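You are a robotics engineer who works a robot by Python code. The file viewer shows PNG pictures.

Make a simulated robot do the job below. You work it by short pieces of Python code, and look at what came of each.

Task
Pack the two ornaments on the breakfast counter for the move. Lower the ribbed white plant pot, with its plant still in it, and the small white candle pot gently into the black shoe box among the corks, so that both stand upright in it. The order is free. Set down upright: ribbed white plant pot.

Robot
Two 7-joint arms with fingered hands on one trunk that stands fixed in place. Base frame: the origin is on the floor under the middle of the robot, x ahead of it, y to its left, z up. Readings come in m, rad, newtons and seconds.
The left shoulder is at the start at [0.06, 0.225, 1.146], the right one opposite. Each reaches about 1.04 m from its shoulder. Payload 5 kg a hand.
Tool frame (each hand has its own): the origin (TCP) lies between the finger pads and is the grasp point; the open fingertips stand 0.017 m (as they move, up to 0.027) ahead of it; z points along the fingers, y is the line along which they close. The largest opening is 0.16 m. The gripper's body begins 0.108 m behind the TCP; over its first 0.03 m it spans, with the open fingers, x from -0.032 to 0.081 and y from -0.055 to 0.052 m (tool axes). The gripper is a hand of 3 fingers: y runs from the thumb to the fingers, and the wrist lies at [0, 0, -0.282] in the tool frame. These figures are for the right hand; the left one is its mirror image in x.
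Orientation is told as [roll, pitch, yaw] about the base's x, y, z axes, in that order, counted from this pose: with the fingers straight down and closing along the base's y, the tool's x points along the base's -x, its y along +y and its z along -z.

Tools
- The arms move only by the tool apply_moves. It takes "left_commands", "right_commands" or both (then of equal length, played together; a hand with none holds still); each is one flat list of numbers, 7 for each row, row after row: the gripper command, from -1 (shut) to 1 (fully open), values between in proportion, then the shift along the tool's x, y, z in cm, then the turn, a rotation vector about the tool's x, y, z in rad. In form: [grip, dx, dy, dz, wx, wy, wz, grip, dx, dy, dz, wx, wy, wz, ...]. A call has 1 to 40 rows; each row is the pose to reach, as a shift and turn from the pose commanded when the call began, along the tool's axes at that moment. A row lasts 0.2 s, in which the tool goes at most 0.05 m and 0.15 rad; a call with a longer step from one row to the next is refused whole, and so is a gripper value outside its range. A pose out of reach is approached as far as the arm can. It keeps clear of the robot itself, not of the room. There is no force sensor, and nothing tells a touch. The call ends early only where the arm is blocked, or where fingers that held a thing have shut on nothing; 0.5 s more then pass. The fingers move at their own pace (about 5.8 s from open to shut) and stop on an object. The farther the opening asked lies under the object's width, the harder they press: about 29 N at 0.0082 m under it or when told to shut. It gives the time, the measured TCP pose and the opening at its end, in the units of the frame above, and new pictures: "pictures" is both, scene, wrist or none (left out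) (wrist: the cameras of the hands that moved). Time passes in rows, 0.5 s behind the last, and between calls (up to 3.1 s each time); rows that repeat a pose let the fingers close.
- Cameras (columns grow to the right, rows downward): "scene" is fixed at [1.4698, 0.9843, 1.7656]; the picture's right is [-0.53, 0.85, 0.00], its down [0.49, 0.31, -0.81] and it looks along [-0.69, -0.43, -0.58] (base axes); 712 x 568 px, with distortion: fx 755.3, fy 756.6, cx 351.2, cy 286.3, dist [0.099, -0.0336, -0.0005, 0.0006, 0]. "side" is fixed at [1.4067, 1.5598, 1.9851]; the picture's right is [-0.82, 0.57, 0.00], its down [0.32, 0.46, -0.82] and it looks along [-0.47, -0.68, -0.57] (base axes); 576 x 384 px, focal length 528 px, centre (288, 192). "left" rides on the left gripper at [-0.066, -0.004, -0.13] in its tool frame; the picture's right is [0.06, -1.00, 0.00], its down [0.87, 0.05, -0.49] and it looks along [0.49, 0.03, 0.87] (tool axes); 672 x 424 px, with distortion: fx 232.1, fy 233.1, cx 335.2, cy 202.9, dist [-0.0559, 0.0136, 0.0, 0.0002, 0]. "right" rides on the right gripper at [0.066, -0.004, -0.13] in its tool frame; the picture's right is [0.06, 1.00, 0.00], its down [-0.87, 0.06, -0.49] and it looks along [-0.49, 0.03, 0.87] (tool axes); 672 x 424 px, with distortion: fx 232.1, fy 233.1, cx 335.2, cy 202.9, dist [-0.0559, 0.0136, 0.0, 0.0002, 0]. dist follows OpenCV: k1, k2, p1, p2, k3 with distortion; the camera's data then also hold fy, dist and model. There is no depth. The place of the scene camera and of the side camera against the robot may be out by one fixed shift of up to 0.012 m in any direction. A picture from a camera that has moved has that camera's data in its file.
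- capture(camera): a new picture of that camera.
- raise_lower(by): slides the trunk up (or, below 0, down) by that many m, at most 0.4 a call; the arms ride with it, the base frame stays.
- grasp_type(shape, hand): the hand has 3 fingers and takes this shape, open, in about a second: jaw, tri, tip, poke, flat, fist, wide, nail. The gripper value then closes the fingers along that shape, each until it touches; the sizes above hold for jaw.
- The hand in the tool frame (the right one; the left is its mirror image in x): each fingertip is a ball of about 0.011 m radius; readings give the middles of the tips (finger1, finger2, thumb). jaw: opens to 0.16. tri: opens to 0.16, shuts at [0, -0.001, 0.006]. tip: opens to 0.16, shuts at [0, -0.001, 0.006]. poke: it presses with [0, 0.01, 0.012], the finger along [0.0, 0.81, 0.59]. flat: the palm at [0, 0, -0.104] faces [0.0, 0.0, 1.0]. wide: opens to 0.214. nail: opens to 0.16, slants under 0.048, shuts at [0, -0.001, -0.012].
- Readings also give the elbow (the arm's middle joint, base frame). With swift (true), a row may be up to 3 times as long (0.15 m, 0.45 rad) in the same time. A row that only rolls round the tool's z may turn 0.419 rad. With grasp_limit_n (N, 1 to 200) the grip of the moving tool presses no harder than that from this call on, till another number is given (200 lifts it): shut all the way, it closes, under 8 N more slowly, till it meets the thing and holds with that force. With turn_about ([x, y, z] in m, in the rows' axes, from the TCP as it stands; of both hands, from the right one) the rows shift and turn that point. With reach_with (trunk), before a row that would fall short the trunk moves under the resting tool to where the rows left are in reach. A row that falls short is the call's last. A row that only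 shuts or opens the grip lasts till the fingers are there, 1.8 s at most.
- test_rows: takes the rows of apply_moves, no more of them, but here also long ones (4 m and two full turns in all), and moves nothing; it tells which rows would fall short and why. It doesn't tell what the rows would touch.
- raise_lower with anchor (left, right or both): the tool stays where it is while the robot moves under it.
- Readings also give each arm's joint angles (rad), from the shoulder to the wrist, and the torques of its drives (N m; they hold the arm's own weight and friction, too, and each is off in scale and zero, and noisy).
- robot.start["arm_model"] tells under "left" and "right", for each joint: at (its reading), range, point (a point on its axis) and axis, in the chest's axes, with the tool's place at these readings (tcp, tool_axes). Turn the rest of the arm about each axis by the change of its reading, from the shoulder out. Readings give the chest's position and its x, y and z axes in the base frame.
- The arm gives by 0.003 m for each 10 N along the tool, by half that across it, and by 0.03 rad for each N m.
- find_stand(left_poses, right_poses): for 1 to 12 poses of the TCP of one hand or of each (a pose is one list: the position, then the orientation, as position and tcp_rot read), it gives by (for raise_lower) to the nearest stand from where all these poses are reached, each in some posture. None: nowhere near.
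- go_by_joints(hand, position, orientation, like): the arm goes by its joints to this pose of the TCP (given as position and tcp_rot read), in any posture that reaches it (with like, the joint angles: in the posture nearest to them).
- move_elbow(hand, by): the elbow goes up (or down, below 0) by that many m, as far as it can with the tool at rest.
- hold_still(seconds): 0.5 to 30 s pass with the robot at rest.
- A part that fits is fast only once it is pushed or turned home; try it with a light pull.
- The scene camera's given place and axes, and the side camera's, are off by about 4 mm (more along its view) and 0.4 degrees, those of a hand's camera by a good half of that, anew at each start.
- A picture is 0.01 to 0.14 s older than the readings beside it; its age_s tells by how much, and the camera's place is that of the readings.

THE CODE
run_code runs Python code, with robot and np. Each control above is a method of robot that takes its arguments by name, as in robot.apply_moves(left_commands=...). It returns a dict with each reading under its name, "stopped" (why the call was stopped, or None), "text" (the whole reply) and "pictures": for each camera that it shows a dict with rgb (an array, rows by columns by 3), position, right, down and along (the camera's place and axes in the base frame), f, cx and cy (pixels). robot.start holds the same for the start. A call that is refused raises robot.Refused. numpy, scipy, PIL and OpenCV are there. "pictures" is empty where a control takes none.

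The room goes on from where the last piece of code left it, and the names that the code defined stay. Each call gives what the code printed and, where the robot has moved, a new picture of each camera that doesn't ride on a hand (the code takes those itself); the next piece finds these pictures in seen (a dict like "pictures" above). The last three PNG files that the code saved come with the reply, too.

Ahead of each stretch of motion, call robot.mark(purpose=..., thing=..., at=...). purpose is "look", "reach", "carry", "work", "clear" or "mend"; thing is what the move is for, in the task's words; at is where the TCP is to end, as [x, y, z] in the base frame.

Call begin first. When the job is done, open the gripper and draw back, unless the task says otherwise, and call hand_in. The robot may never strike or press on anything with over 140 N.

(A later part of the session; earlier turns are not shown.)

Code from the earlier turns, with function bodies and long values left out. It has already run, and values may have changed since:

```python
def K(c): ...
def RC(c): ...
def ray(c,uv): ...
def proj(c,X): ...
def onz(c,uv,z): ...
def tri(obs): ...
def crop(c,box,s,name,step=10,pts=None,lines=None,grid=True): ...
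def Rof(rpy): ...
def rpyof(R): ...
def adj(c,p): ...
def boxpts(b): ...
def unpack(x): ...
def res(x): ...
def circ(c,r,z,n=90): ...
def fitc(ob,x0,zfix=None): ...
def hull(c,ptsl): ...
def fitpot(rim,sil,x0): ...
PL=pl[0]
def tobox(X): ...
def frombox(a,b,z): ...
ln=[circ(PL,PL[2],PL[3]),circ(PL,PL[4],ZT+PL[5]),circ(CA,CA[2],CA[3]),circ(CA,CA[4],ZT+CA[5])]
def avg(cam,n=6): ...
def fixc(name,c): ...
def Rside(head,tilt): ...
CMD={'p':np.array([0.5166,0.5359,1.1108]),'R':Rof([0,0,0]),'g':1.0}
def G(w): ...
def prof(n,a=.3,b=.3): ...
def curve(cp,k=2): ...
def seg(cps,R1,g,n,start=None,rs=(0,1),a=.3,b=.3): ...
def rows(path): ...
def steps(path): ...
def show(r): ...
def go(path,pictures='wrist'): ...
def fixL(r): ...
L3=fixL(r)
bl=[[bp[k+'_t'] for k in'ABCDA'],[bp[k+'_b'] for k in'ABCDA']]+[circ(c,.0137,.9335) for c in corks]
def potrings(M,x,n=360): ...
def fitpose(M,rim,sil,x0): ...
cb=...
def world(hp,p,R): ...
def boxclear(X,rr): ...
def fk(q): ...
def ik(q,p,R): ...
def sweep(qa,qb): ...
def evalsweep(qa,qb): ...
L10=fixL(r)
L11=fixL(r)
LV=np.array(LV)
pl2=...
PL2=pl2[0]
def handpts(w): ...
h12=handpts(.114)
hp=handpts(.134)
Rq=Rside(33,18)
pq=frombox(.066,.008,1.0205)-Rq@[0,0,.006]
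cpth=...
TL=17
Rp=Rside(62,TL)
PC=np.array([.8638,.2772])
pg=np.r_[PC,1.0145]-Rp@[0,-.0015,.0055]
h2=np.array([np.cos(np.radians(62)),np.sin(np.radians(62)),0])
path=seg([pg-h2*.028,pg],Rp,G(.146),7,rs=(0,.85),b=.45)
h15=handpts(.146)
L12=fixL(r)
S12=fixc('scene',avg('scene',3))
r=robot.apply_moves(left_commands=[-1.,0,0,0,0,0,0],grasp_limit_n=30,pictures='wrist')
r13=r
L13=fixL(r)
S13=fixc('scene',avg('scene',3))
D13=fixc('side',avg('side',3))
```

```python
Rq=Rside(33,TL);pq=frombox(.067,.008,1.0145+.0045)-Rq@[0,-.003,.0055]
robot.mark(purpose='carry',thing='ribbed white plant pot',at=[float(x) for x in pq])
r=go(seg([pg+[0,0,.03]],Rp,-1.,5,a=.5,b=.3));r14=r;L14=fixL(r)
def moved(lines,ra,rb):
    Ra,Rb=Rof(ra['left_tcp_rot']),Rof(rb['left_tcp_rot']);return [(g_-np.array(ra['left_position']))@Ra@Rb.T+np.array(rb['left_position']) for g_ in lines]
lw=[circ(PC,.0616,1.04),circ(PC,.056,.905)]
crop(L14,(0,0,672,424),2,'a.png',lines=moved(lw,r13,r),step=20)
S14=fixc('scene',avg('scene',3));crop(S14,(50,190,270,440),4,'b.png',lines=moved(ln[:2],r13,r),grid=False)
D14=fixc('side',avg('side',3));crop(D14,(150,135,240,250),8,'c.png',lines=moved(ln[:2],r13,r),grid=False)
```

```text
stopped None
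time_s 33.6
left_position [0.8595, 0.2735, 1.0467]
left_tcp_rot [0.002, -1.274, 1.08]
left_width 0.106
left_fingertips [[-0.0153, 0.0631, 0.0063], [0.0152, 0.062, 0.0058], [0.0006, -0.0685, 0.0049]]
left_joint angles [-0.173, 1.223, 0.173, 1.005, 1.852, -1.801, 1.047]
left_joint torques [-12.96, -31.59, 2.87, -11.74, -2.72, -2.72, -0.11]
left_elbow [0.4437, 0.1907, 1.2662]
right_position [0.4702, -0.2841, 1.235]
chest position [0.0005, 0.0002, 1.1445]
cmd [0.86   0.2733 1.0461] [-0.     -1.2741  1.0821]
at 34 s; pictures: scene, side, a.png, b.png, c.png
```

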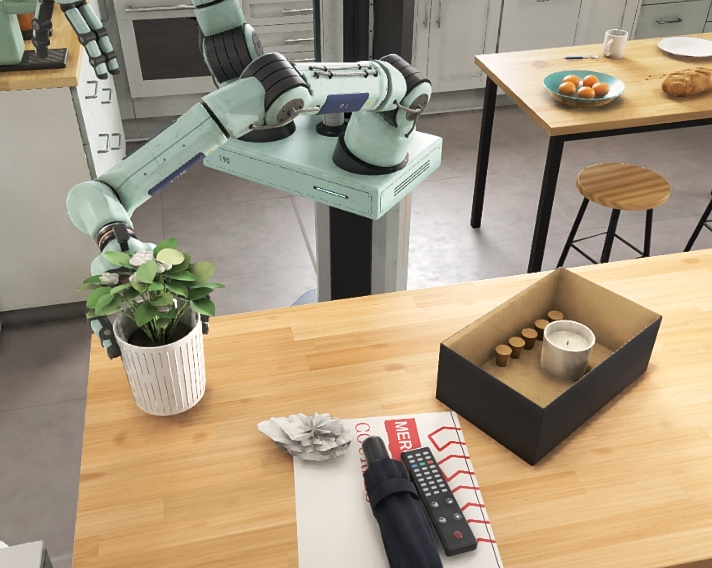

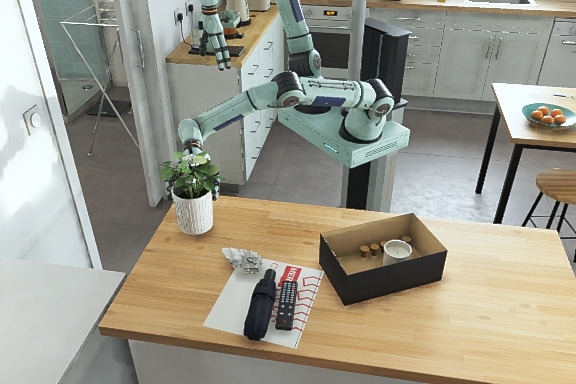

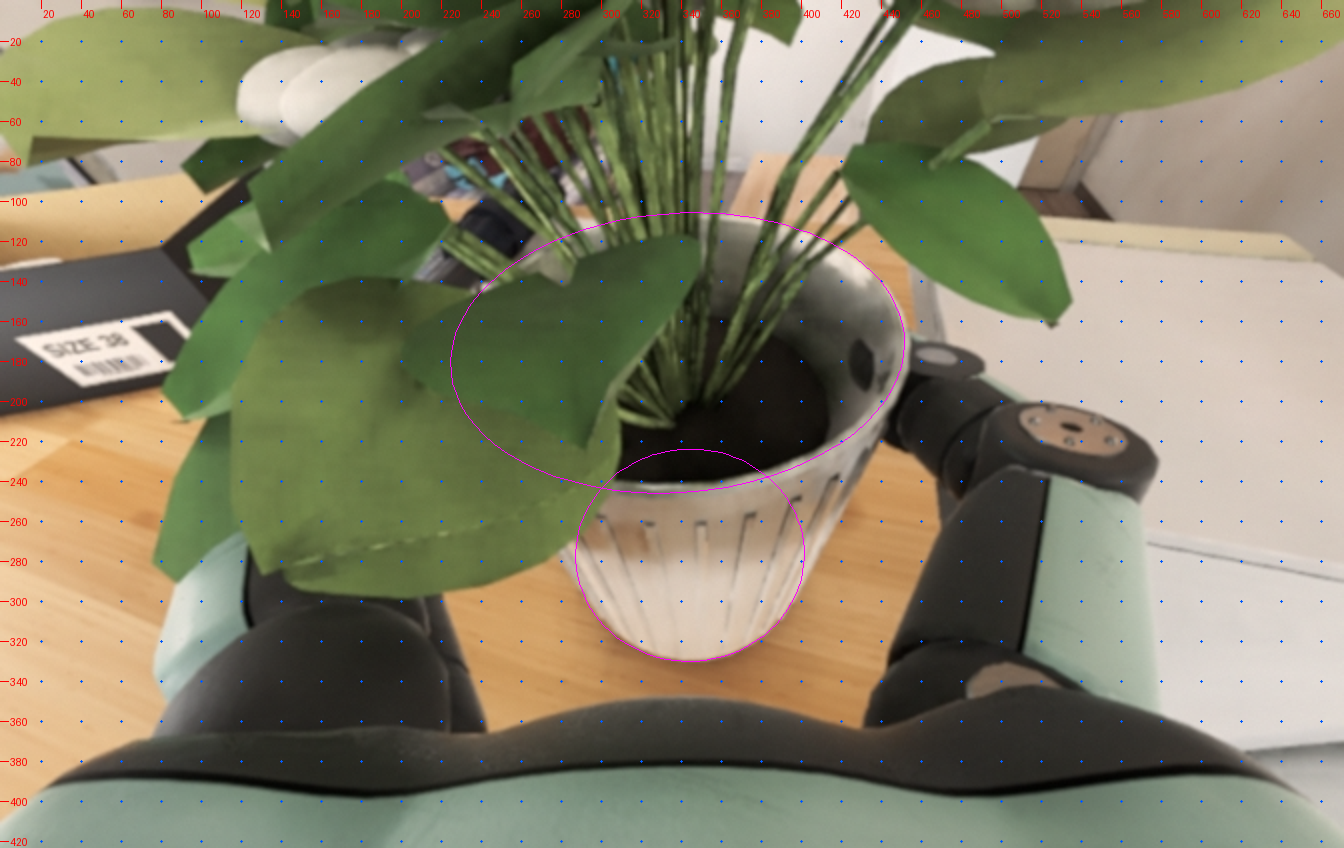

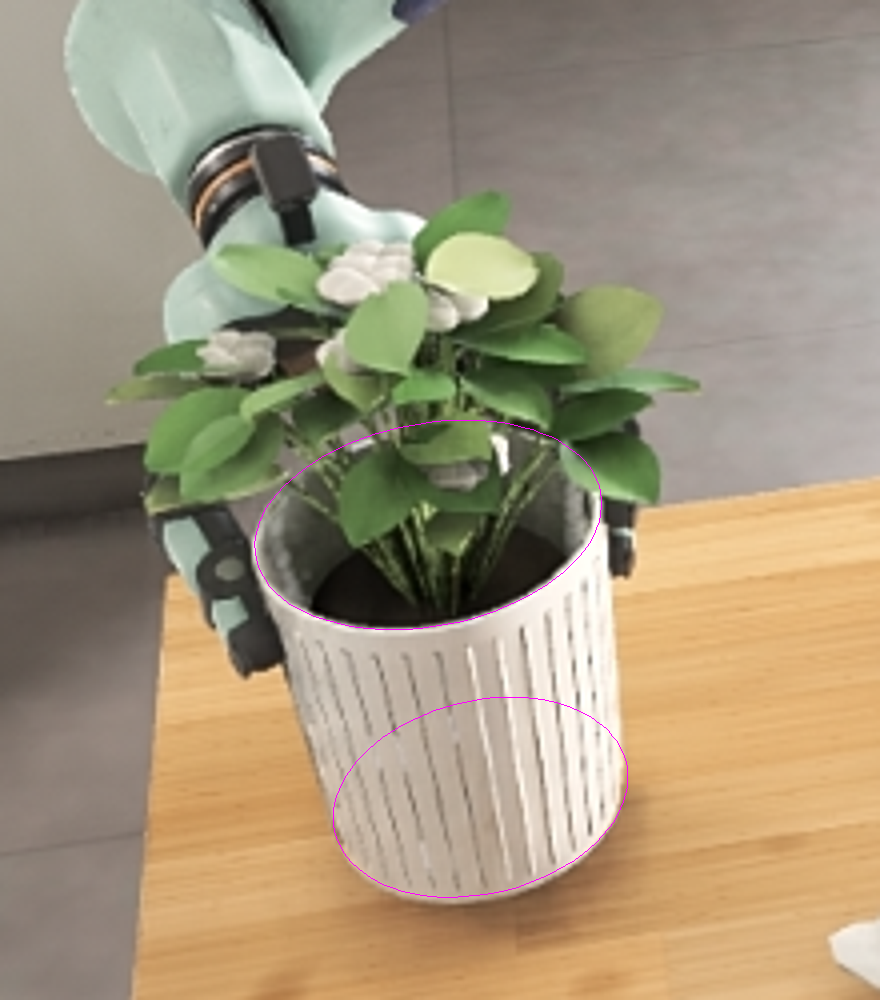

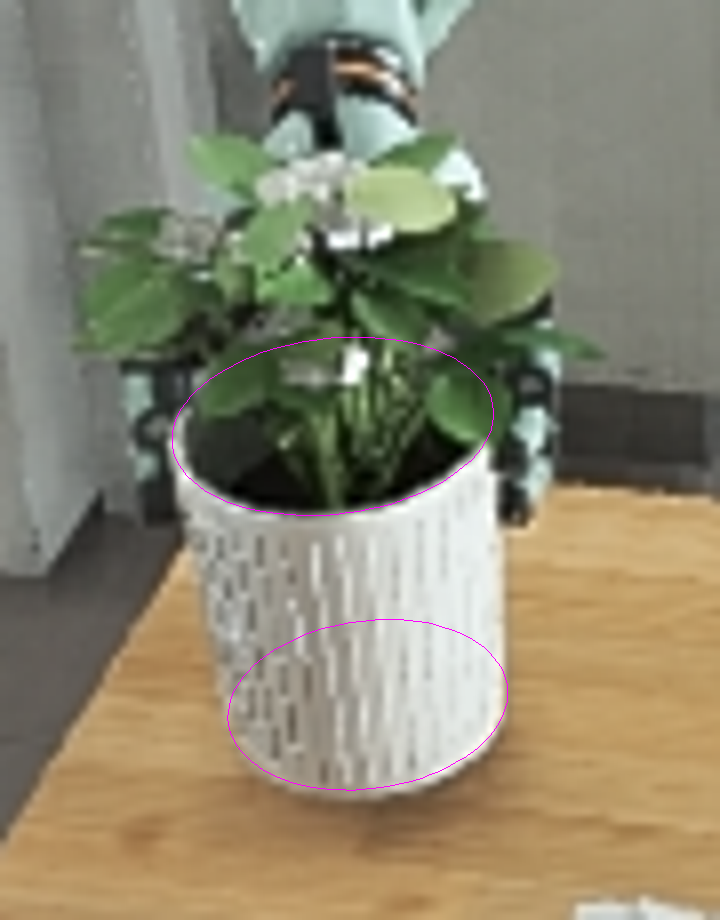

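```python
p0=CMD['p']
path=seg([p0+[-.012,.02,.115],np.r_[(p0[:2]+pq[:2])/2,1.195],np.r_[pq[:2]+[.008,-.014],1.19],np.r_[pq[:2],1.15]],Rq,-1.,24,rs=(.05,.9));print(steps(path).max(0))
R13=Rof(r13['left_tcp_rot']);p13=np.array(r13['left_position']);base_t=(circ(PC,.056,.8995)-p13)@R13
print('rim clearance',min(boxclear(base_t@R.T+p,0).min() for p,R,g in path))
t=robot.test_rows(left_commands=rows(path+[(pq,Rq,-1.)]));print(t['text'])
if t['text'].startswith('every row'):
    r=go(path);r15=r;L15=fixL(r)
    crop(L15,(0,0,672,424),2,'a.png',lines=moved(lw,r13,r)+bl,step=20)
    S15=fixc('scene',avg('scene',3));crop(S15,(400,120,680,480),3,'b.png',lines=moved(lw,r13,r)+bl[:1],grid=False)
    D15=fixc('side',avg('side',3));crop(D15,(290,110,460,310),5,'c.png',lines=moved(lw,r13,r)+bl[:1],grid=False)
```

```text
[0.0339 0.0396]
rim clearance 0.030672002834578764
every row is in reach
left fingertips at the last pose, as now bent (base frame): [[0.541, 0.807, 1.033], [0.534, 0.802, 1.005], [0.608, 0.694, 1.019]]
stopped None
time_s 39.0
left_position [0.5652, 0.7496, 1.1494]
left_tcp_rot [-0.011, -1.272, 0.585]
left_width 0.106
left_fingertips [[-0.0153, 0.0631, 0.0063], [0.0152, 0.062, 0.0058], [0.0006, -0.0685, 0.0049]]
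left_joint angles [1.011, 0.206, 0.169, 1.988, -0.241, -0.639, 1.738]
left_joint torques [-5.82, -23.4, 5.32, -12.36, -0.05, -2.86, -0.11]
left_elbow [0.1295, 0.4501, 1.4747]
right_position [0.4718, -0.2846, 1.2349]
chest position [0.0002, 0.0009, 1.1455]
cmd [0.5665 0.7489 1.15  ] [-0.     -1.2741  0.576 ]
at 39 s; pictures: scene, side, a.png, b.png, c.png
```

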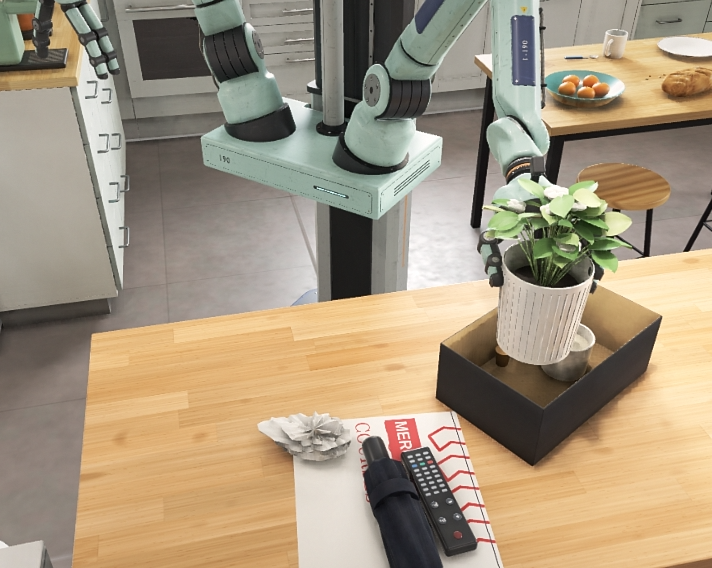

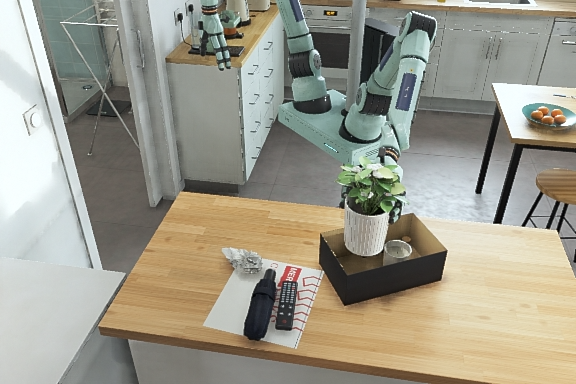

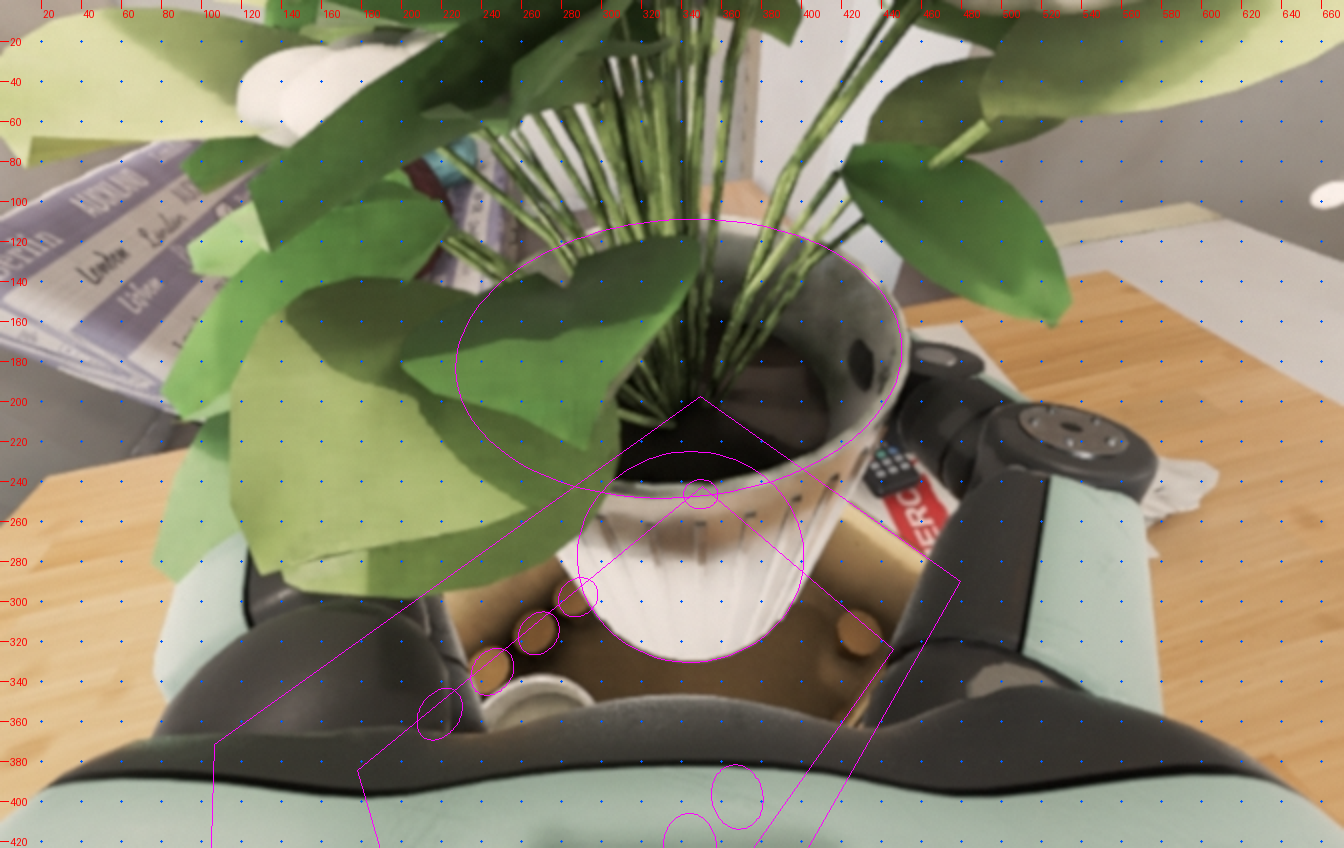

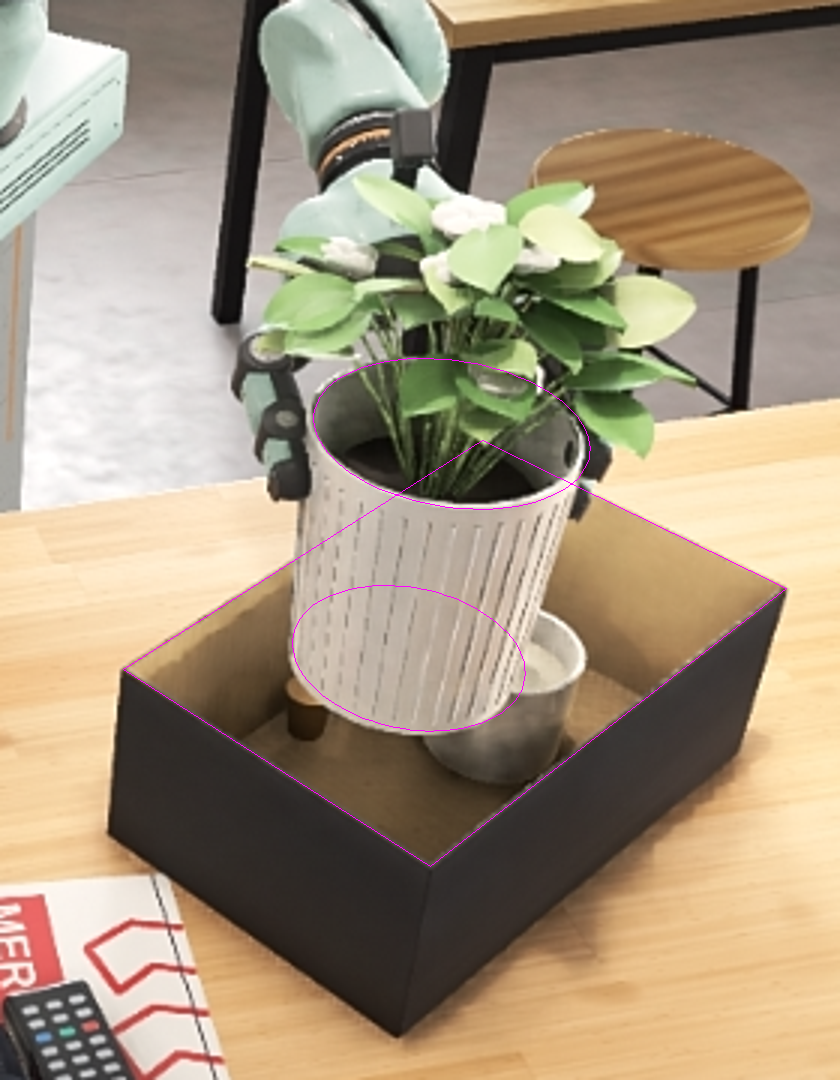

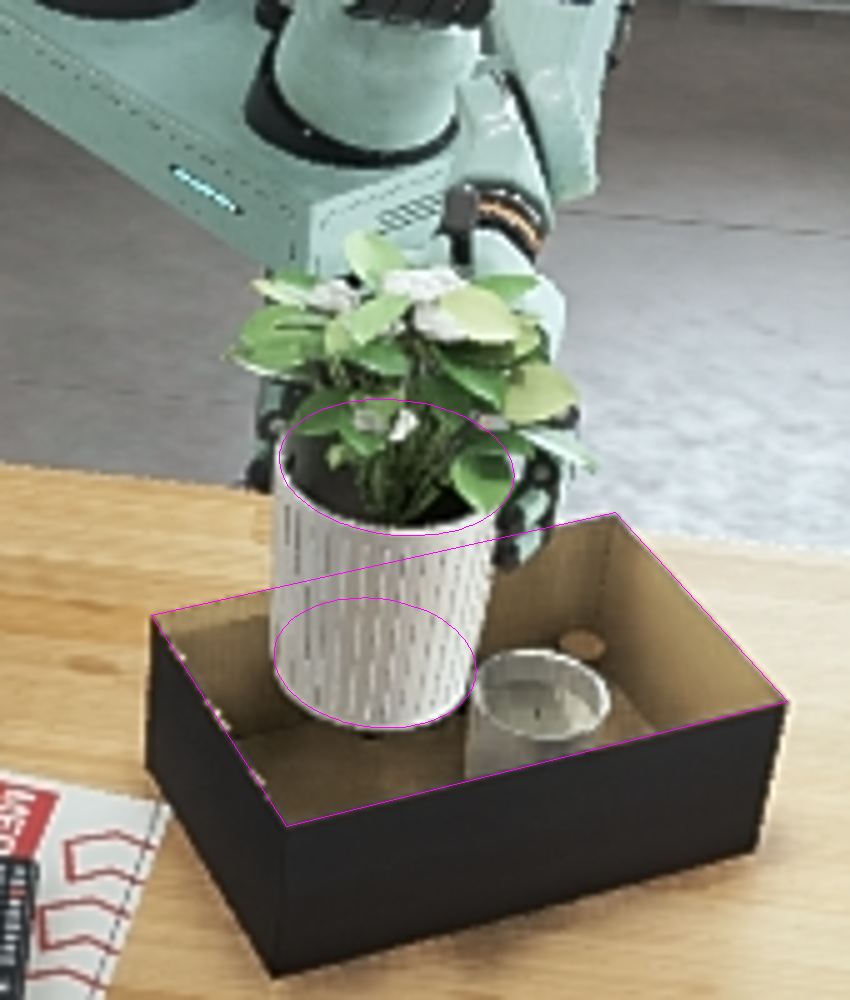

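```python
ax=moved([np.array([np.r_[PC,.8995],np.r_[PC,1.04]])],r13,r15)[0];print([tobox(a) for a in ax])
pq2=np.r_[pq[:2],1.0205]
for w in[.106,.134]:
    hh=handpts(w);X=world(hh,pq2,Rq);c=boxclear(X,hh[:,3]);print(w,c.min(),hh[c.argmin()])
r=go(seg([pq2+[0,0,.010]],Rq,-1.,10,a=.3,b=.5));r16=r;L16=fixL(r)
crop(L16,(0,0,672,424),2,'a.png',lines=moved(lw,r13,r)+bl,grid=False)
S16=fixc('scene',avg('scene',3));crop(S16,(410,200,680,480),4,'b.png',lines=bl[:1],grid=False)
D16=fixc('side',avg('side',3));crop(D16,(300,150,460,310),6,'c.png',lines=bl[:1],grid=False)
```

```text
[array([0.0633, 0.0104, 1.0323]), array([0.0635, 0.0113, 1.1728])]
0.106 0.007674078978630488 [ 0.026  -0.0184 -0.113   0.006 ]
0.134 0.007519355882458698 [ 0.     -0.0738 -0.057   0.016 ]
stopped None
time_s 41.3
left_position [0.5661, 0.7482, 1.0312]
left_tcp_rot [-0.008, -1.271, 0.584]
left_width 0.106
left_fingertips [[-0.0153, 0.0631, 0.0063], [0.0152, 0.062, 0.0058], [0.0006, -0.0685, 0.0049]]
left_joint angles [1.035, 0.44, 0.145, 2.018, -0.126, -0.932, 1.702]
left_joint torques [-5.54, -25.65, 5.44, -10.23, -0.16, -3.08, -0.08]
left_elbow [0.1706, 0.5066, 1.4127]
right_position [0.472, -0.2844, 1.2349]
chest position [0.0003, 0.001, 1.1455]
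cmd [0.5665 0.7489 1.0305] [-0.     -1.2741  0.576 ]
at 41 s; pictures: scene, side, a.png, b.png, c.png
```

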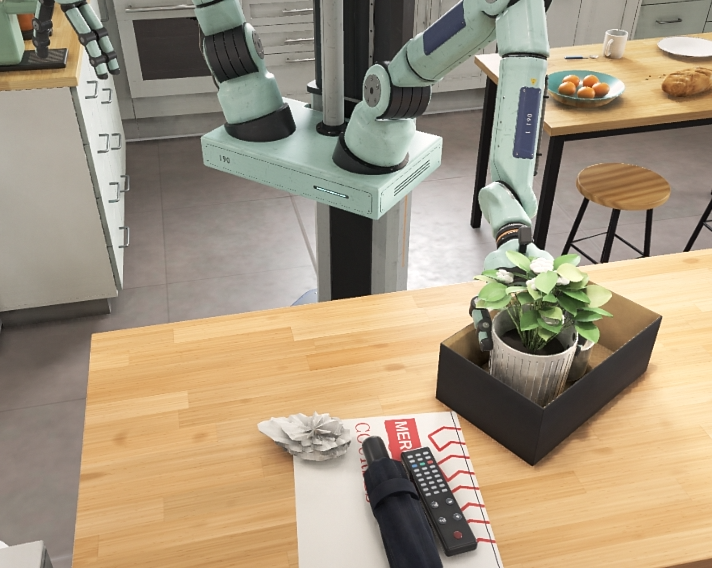

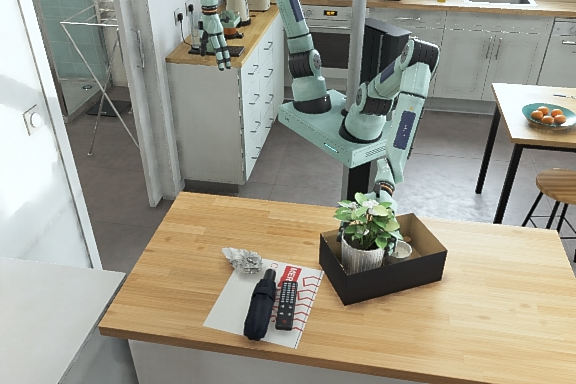

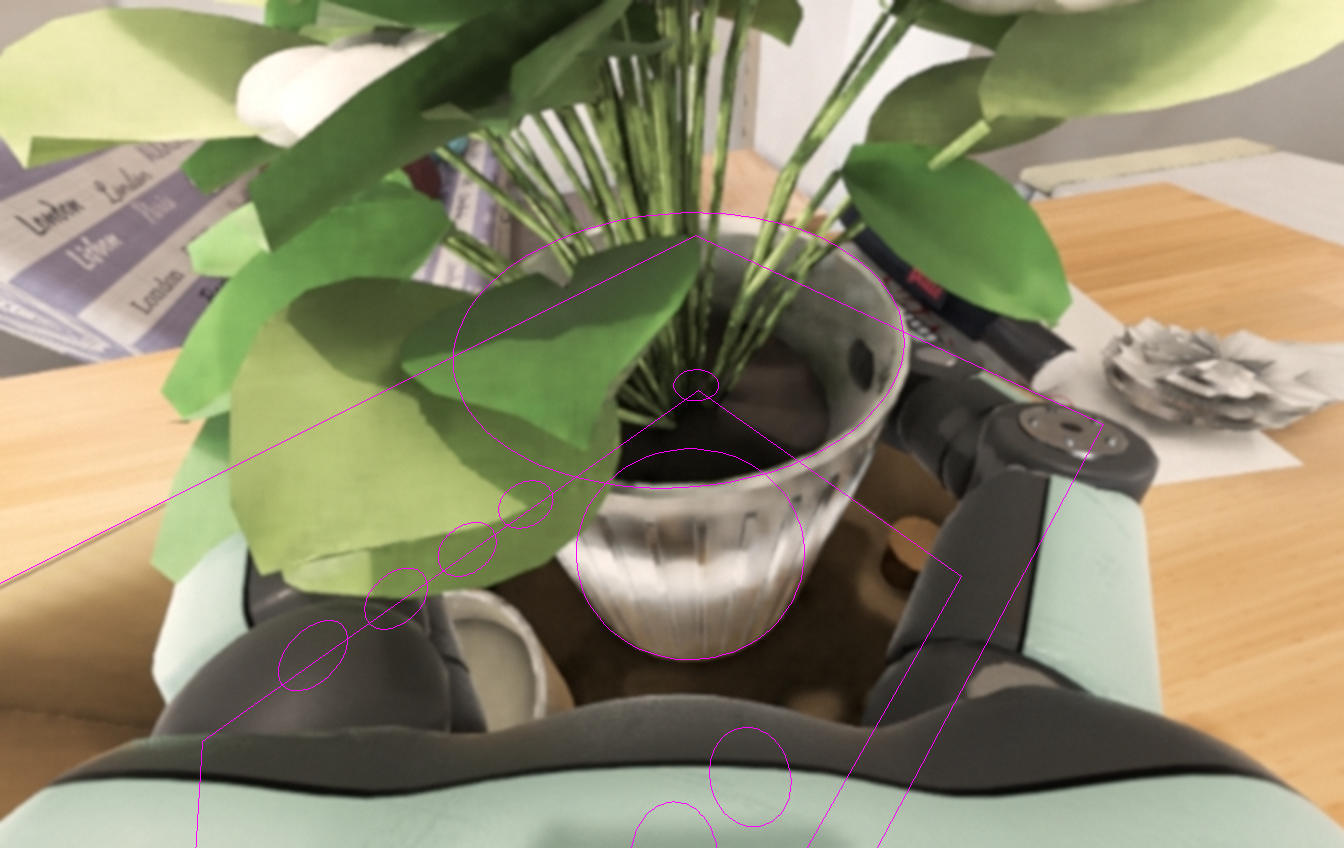

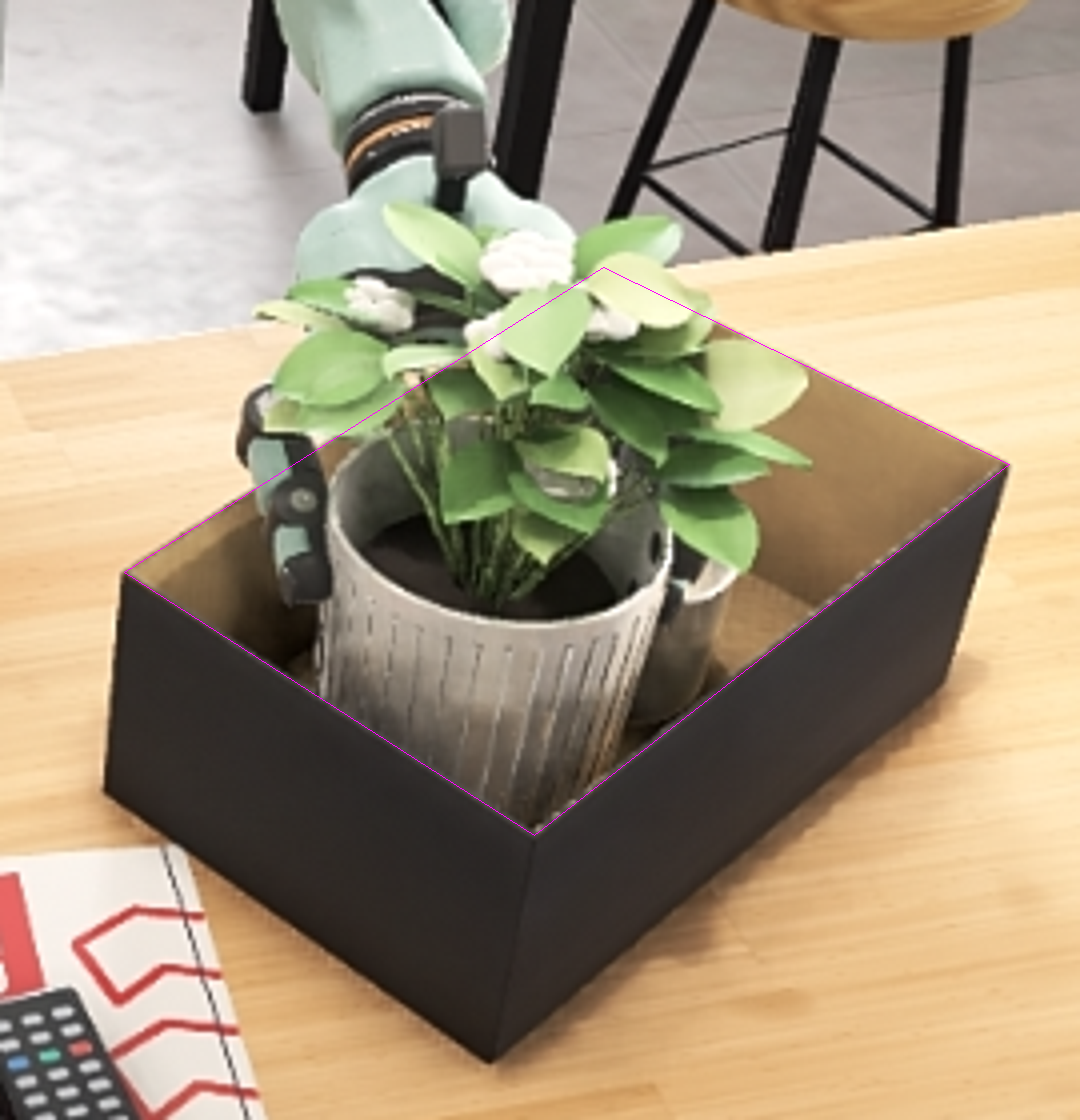

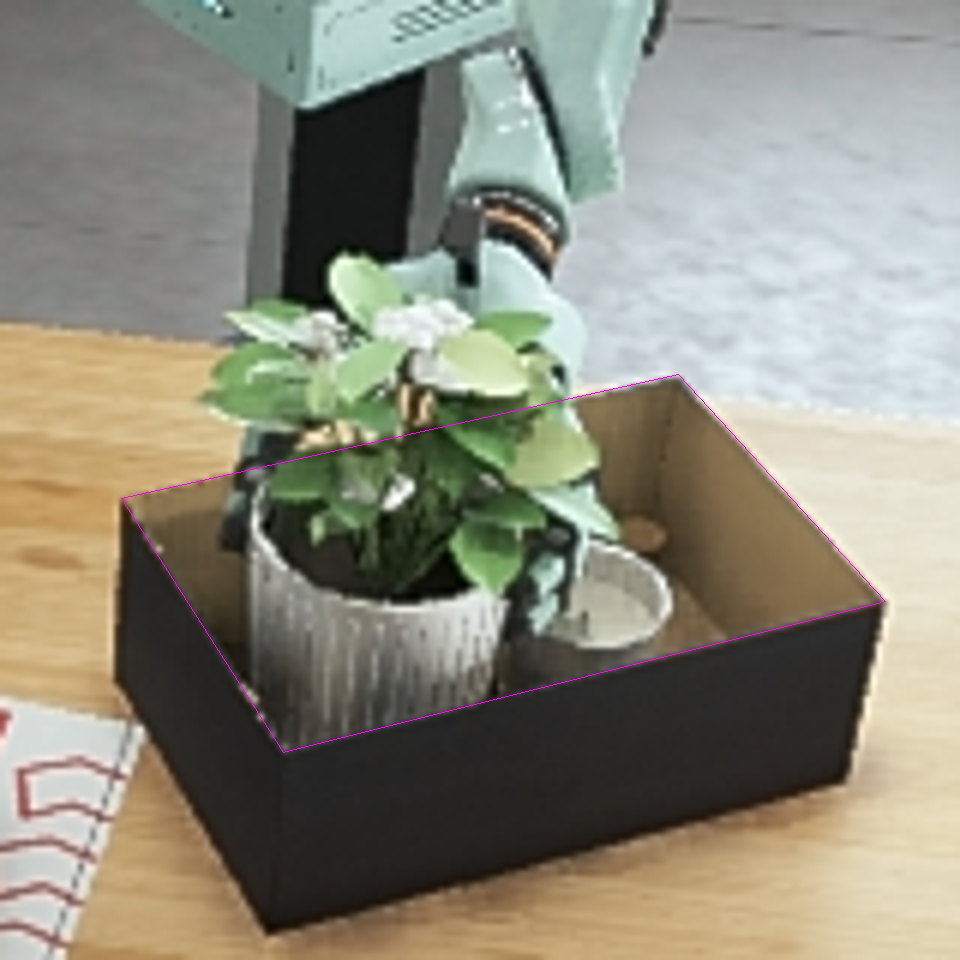

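```python
r=go(seg([pq2+[0,0,-.0005]],Rq,-1.,5,a=.2,b=.6));r17=r;L17=fixL(r)
crop(L17,(0,0,672,424),2,'a.png',grid=False)
```

```text
stopped None
time_s 42.6
left_position [0.5663, 0.748, 1.0201]
left_tcp_rot [-0.003, -1.275, 0.578]
left_width 0.106
left_fingertips [[-0.0153, 0.0631, 0.0063], [0.0152, 0.062, 0.0058], [0.0006, -0.0685, 0.0049]]
left_joint angles [1.038, 0.464, 0.143, 2.012, -0.119, -0.956, 1.7]
left_joint torques [-6.21, -24.04, 5.12, -9.0, -0.3, -2.7, -0.14]
left_elbow [0.1745, 0.5132, 1.4073]
right_position [0.4718, -0.2847, 1.2349]
chest position [0.0002, 0.0008, 1.1455]
cmd [0.5665 0.7489 1.02  ] [-0.     -1.2741  0.576 ]
at 43 s; pictures: scene, side, a.png
```

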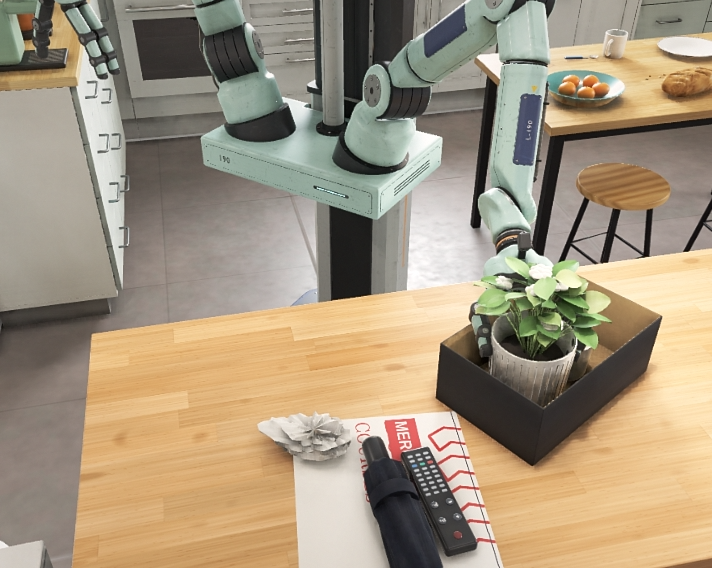

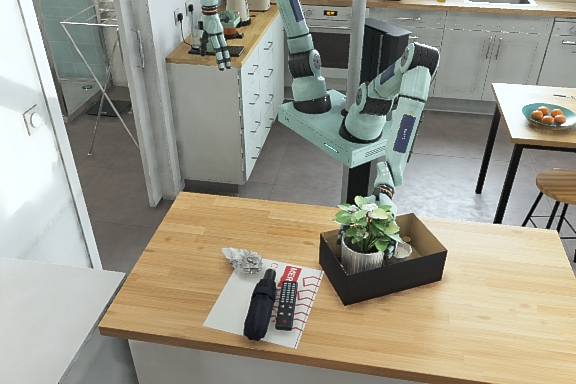

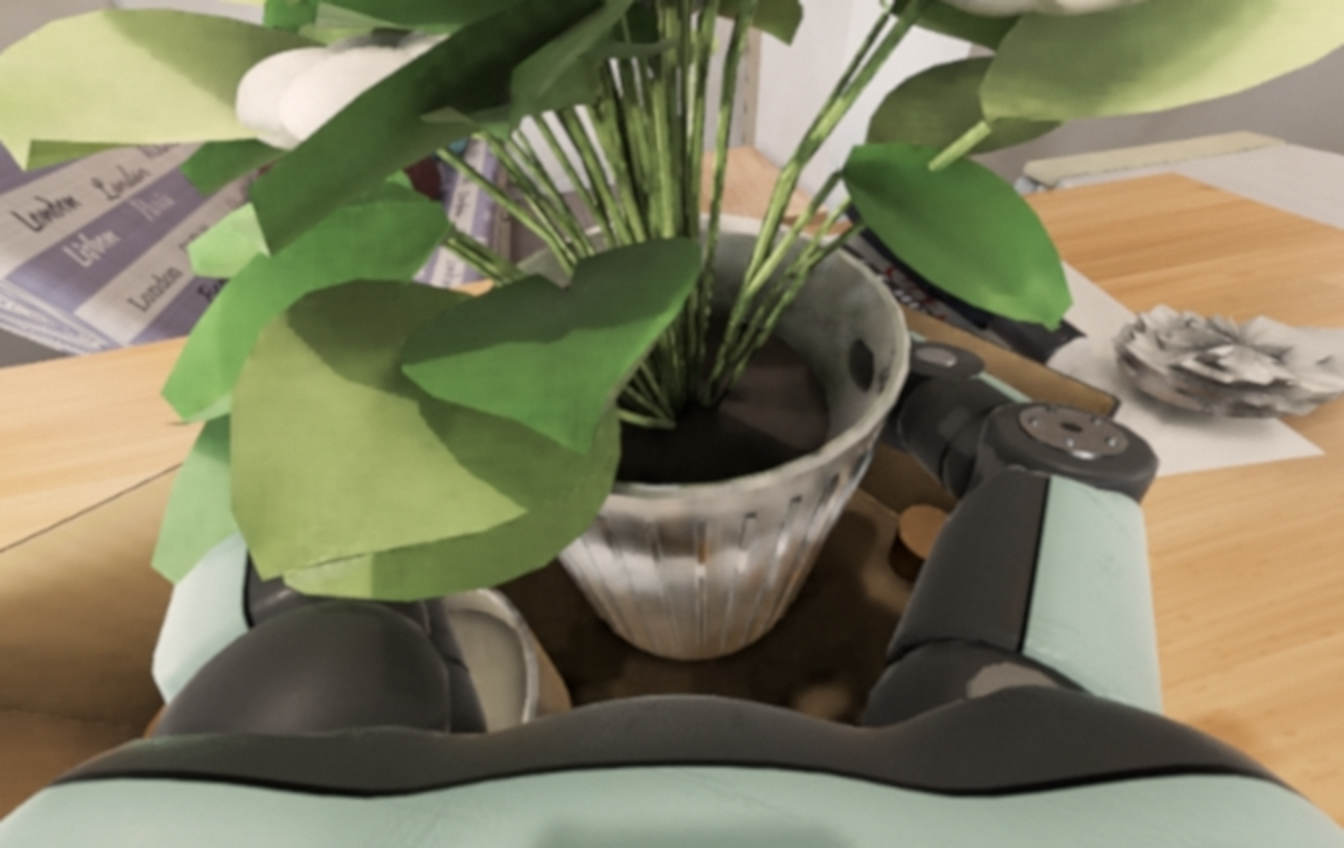

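```python
r=go(seg([pq2+[0,0,-.002]],Rq,-1.,1));r18=r
```

```text
stopped None
time_s 43.0
left_position [0.5664, 0.7478, 1.0199]
left_tcp_rot [0.001, -1.276, 0.573]
left_width 0.106
left_fingertips [[-0.0153, 0.0631, 0.0063], [0.0152, 0.062, 0.0058], [0.0006, -0.0685, 0.0049]]
left_joint angles [1.038, 0.466, 0.143, 2.012, -0.119, -0.96, 1.698]
left_joint torques [-4.16, -22.53, 4.79, -8.01, -0.33, -2.07, 0.05]
left_elbow [0.1732, 0.5131, 1.4038]
right_position [0.4718, -0.2847, 1.2349]
chest position [0.0001, 0.0007, 1.1455]
cmd [0.5665 0.7489 1.0185] [ 0.     -1.2741  0.576 ]
at 43 s; pictures: scene, side
```

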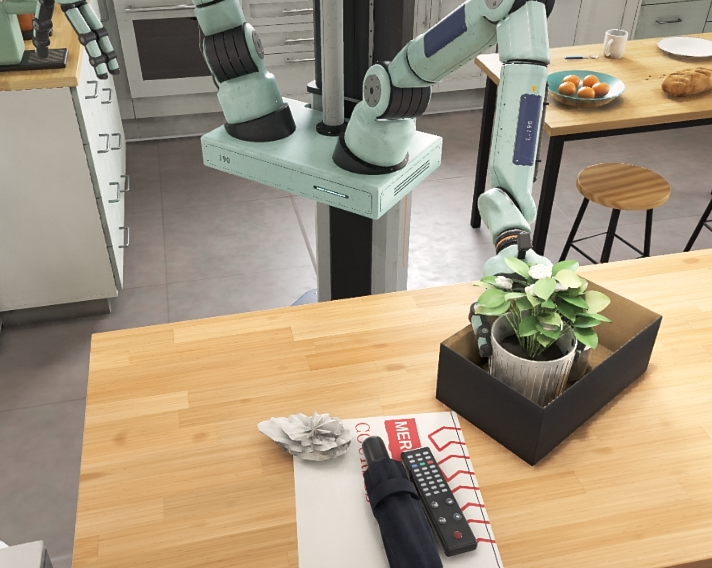

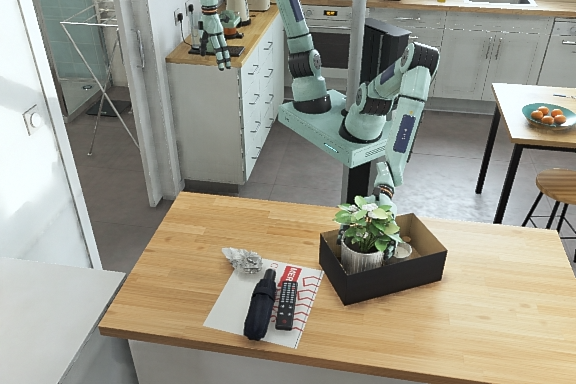

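```python
LVb=moved([LV],r13,r18)[0];PB=moved([np.array([np.r_[PC,1.03]])],r13,r18)[0][0];print(tobox(PB))
hq=np.array([np.cos(np.radians(33)),np.sin(np.radians(33)),0]);p0=CMD['p']
for w in[.134,.14]:
  hh=handpts(w)
  for sl in[15,18,21,25]:
    cb_=[];cl_=[];cp_=[]
    for d_ in np.linspace(0,.2,41):
        X=world(hh,p0-hq*d_+[0,0,d_*np.tan(np.radians(sl))],Rq)
        cb_.append(boxclear(X,hh[:,3]).min());cl_.append((np.linalg.norm(X[None]-LVb[:,None],axis=2)-hh[:,3]).min());cp_.append((np.linalg.norm(X[:,:2]-PB[:2],axis=1)-hh[:,3]-.0612).min())
    print(w,sl,np.round([cb_[0],min(cb_),min(cl_),min(cp_)],4),np.round([cb_[-1],cl_[-1]],3))
end=p0-hq*.17+[0,0,.115]
g=G(.137)
path=[(p0,Rq,g)]+seg([p0-hq*.07+[0,0,.07*np.tan(np.radians(19))],p0-hq*.145+[0,0,.145*np.tan(np.radians(19))],end],Rq,g,12,a=.45,b=.3)
hh=handpts(.137)
for p,R,_ in path:
    X=world(hh,p,R);print(np.round([boxclear(X,hh[:,3]).min(),(np.linalg.norm(X[None]-LVb[:,None],axis=2)-hh[:,3]).min(),(np.linalg.norm(X[:,:2]-PB[:2],axis=1)-hh[:,3]).min()],3))
print(robot.test_rows(left_commands=rows(path))['text'],ik(r['left_joint angles'],end,Rq))
```

```text
[0.0651 0.0098 1.0333]
0.134 15 [ 0.0056  0.0056 -0.0009  0.0047] [0.029 0.092]
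0.134 18 [ 0.0056  0.0056 -0.0021  0.0047] [0.041 0.094]
0.134 21 [ 0.0056  0.0056 -0.0034  0.0047] [0.053 0.097]
0.134 25 [ 0.0056  0.0056 -0.0051  0.0047] [0.069 0.102]
0.14 15 [ 0.0056  0.0053 -0.0009  0.0074] [0.03  0.093]
0.14 18 [ 0.0056  0.0056 -0.0021  0.0074] [0.041 0.095]
0.14 21 [ 0.0056  0.0056 -0.0034  0.0074] [0.053 0.098]
0.14 25 [ 0.0056  0.0056 -0.0051  0.0074] [0.069 0.103]
[0.006 0.004 0.067]
[0.006 0.003 0.068]
[ 0.007 -0.001  0.069]
[ 0.008 -0.002  0.072]
[0.01  0.005 0.08 ]
[0.015 0.01  0.093]
[0.028 0.011 0.109]
[0.035 0.017 0.127]
[0.046 0.035 0.143]
[0.062 0.054 0.156]
[0.077 0.068 0.165]
[0.089 0.078 0.17 ]
[0.094 0.082 0.172]
every row is in reach
left fingertips at the last pose, as now bent (base frame): [[0.398, 0.715, 1.146], [0.391, 0.709, 1.118], [0.465, 0.601, 1.132]] [ 1.166  -0.0538  0.1093  2.4739 -0.3237 -0.9768  1.9169]
at 43 s; pictures: scene, side
```

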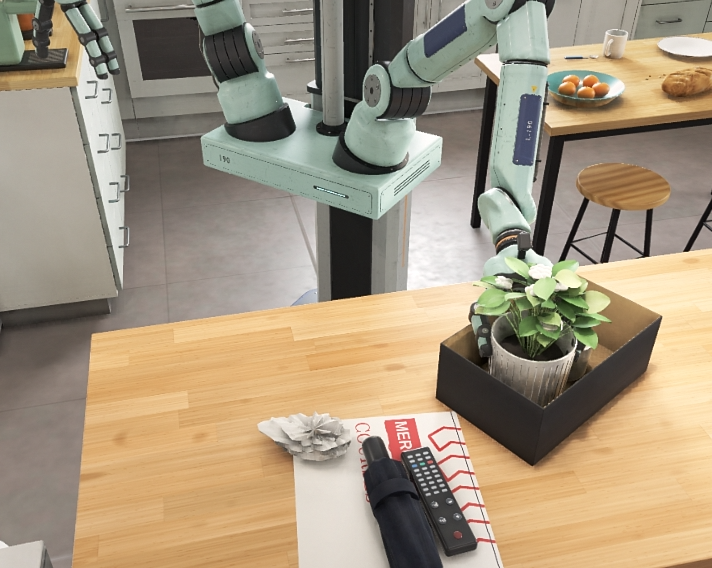

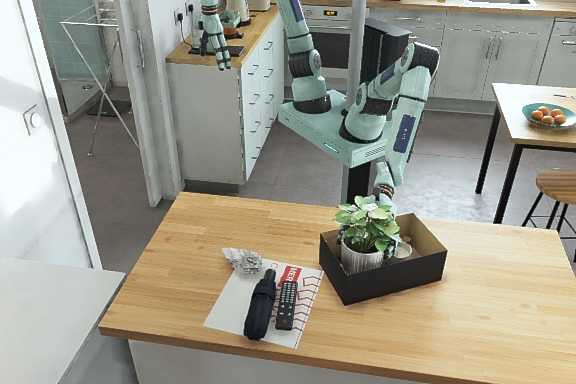

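```python
LV[0]=tri([(L10,(297.5,147)),(L11,(261,183)),(L12,(90,291))])[0];LV[1]=tri([(L10,(284.5,127.5)),(L11,(235.5,138.5)),(L12,(94,212))])[0]
LVb=moved([LV],r13,r18)[0];yq=Rq[:,1]
g=G(.14);hh=handpts(.14)
end=p0-hq*.17+[0,0,.115]+yq*.006
path=[(p0,Rq,g)]+seg([p0-hq*.035+[0,0,.006]+yq*.005,p0-hq*.145+[0,0,.05]+yq*.006,end],Rq,g,12,a=.45,b=.3)
cl=[]
for p,R,_ in path:
    X=world(hh,p,R);cl.append([boxclear(X,hh[:,3]).min(),(np.linalg.norm(X[None]-LVb[:,None],axis=2)-hh[:,3]).min(),(np.linalg.norm(X[:,:2]-PB[:2],axis=1)-hh[:,3]).min()-.0612])
cl=np.array(cl);print(cl.min(0))
if cl[:,0].min()>.004 and cl[:,2].min()>.004:
    robot.mark(purpose='clear',thing='ribbed white plant pot',at=[float(x) for x in end])
    r=go(path);L19=fixL(r)
    crop(L19,(0,0,672,424),2,'a.png',lines=[circ(PB,.0616,1.044),circ(PB,.056,.909)]+bl,grid=False)
    S19=fixc('scene',avg('scene',3));crop(S19,(410,200,680,480),4,'b.png',lines=bl[:1]+[circ(PB,.0616,1.044)],grid=False)
    D19=fixc('side',avg('side',3));crop(D19,(300,150,460,310),6,'c.png',lines=bl[:1]+[circ(PB,.0616,1.044),circ(cb,.04,.972)],grid=False)
```

```text
[ 0.005  -0.0009  0.0073]
stopped None
time_s 48.0
left_position [0.4202, 0.6604, 1.1343]
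left_tcp_rot [-0.009, -1.274, 0.583]
left_width 0.1371
left_fingertips [[-0.0146, 0.0799, 0.0059], [0.0151, 0.0809, 0.0062], [0.0002, -0.0815, 0.004]]
left_joint angles [1.183, -0.052, 0.106, 2.464, -0.354, -0.979, 1.941]
left_joint torques [-2.44, -12.59, 2.2, -7.58, 0.19, -1.34, -0.16]
left_elbow [0.0691, 0.3773, 1.5179]
right_position [0.4716, -0.285, 1.2349]
chest position [0.0, 0.0005, 1.1455]
cmd [0.4206 0.6613 1.1335] [ 0.     -1.2741  0.576 ]
at 48 s; pictures: scene, side, a.png, b.png, c.png
```

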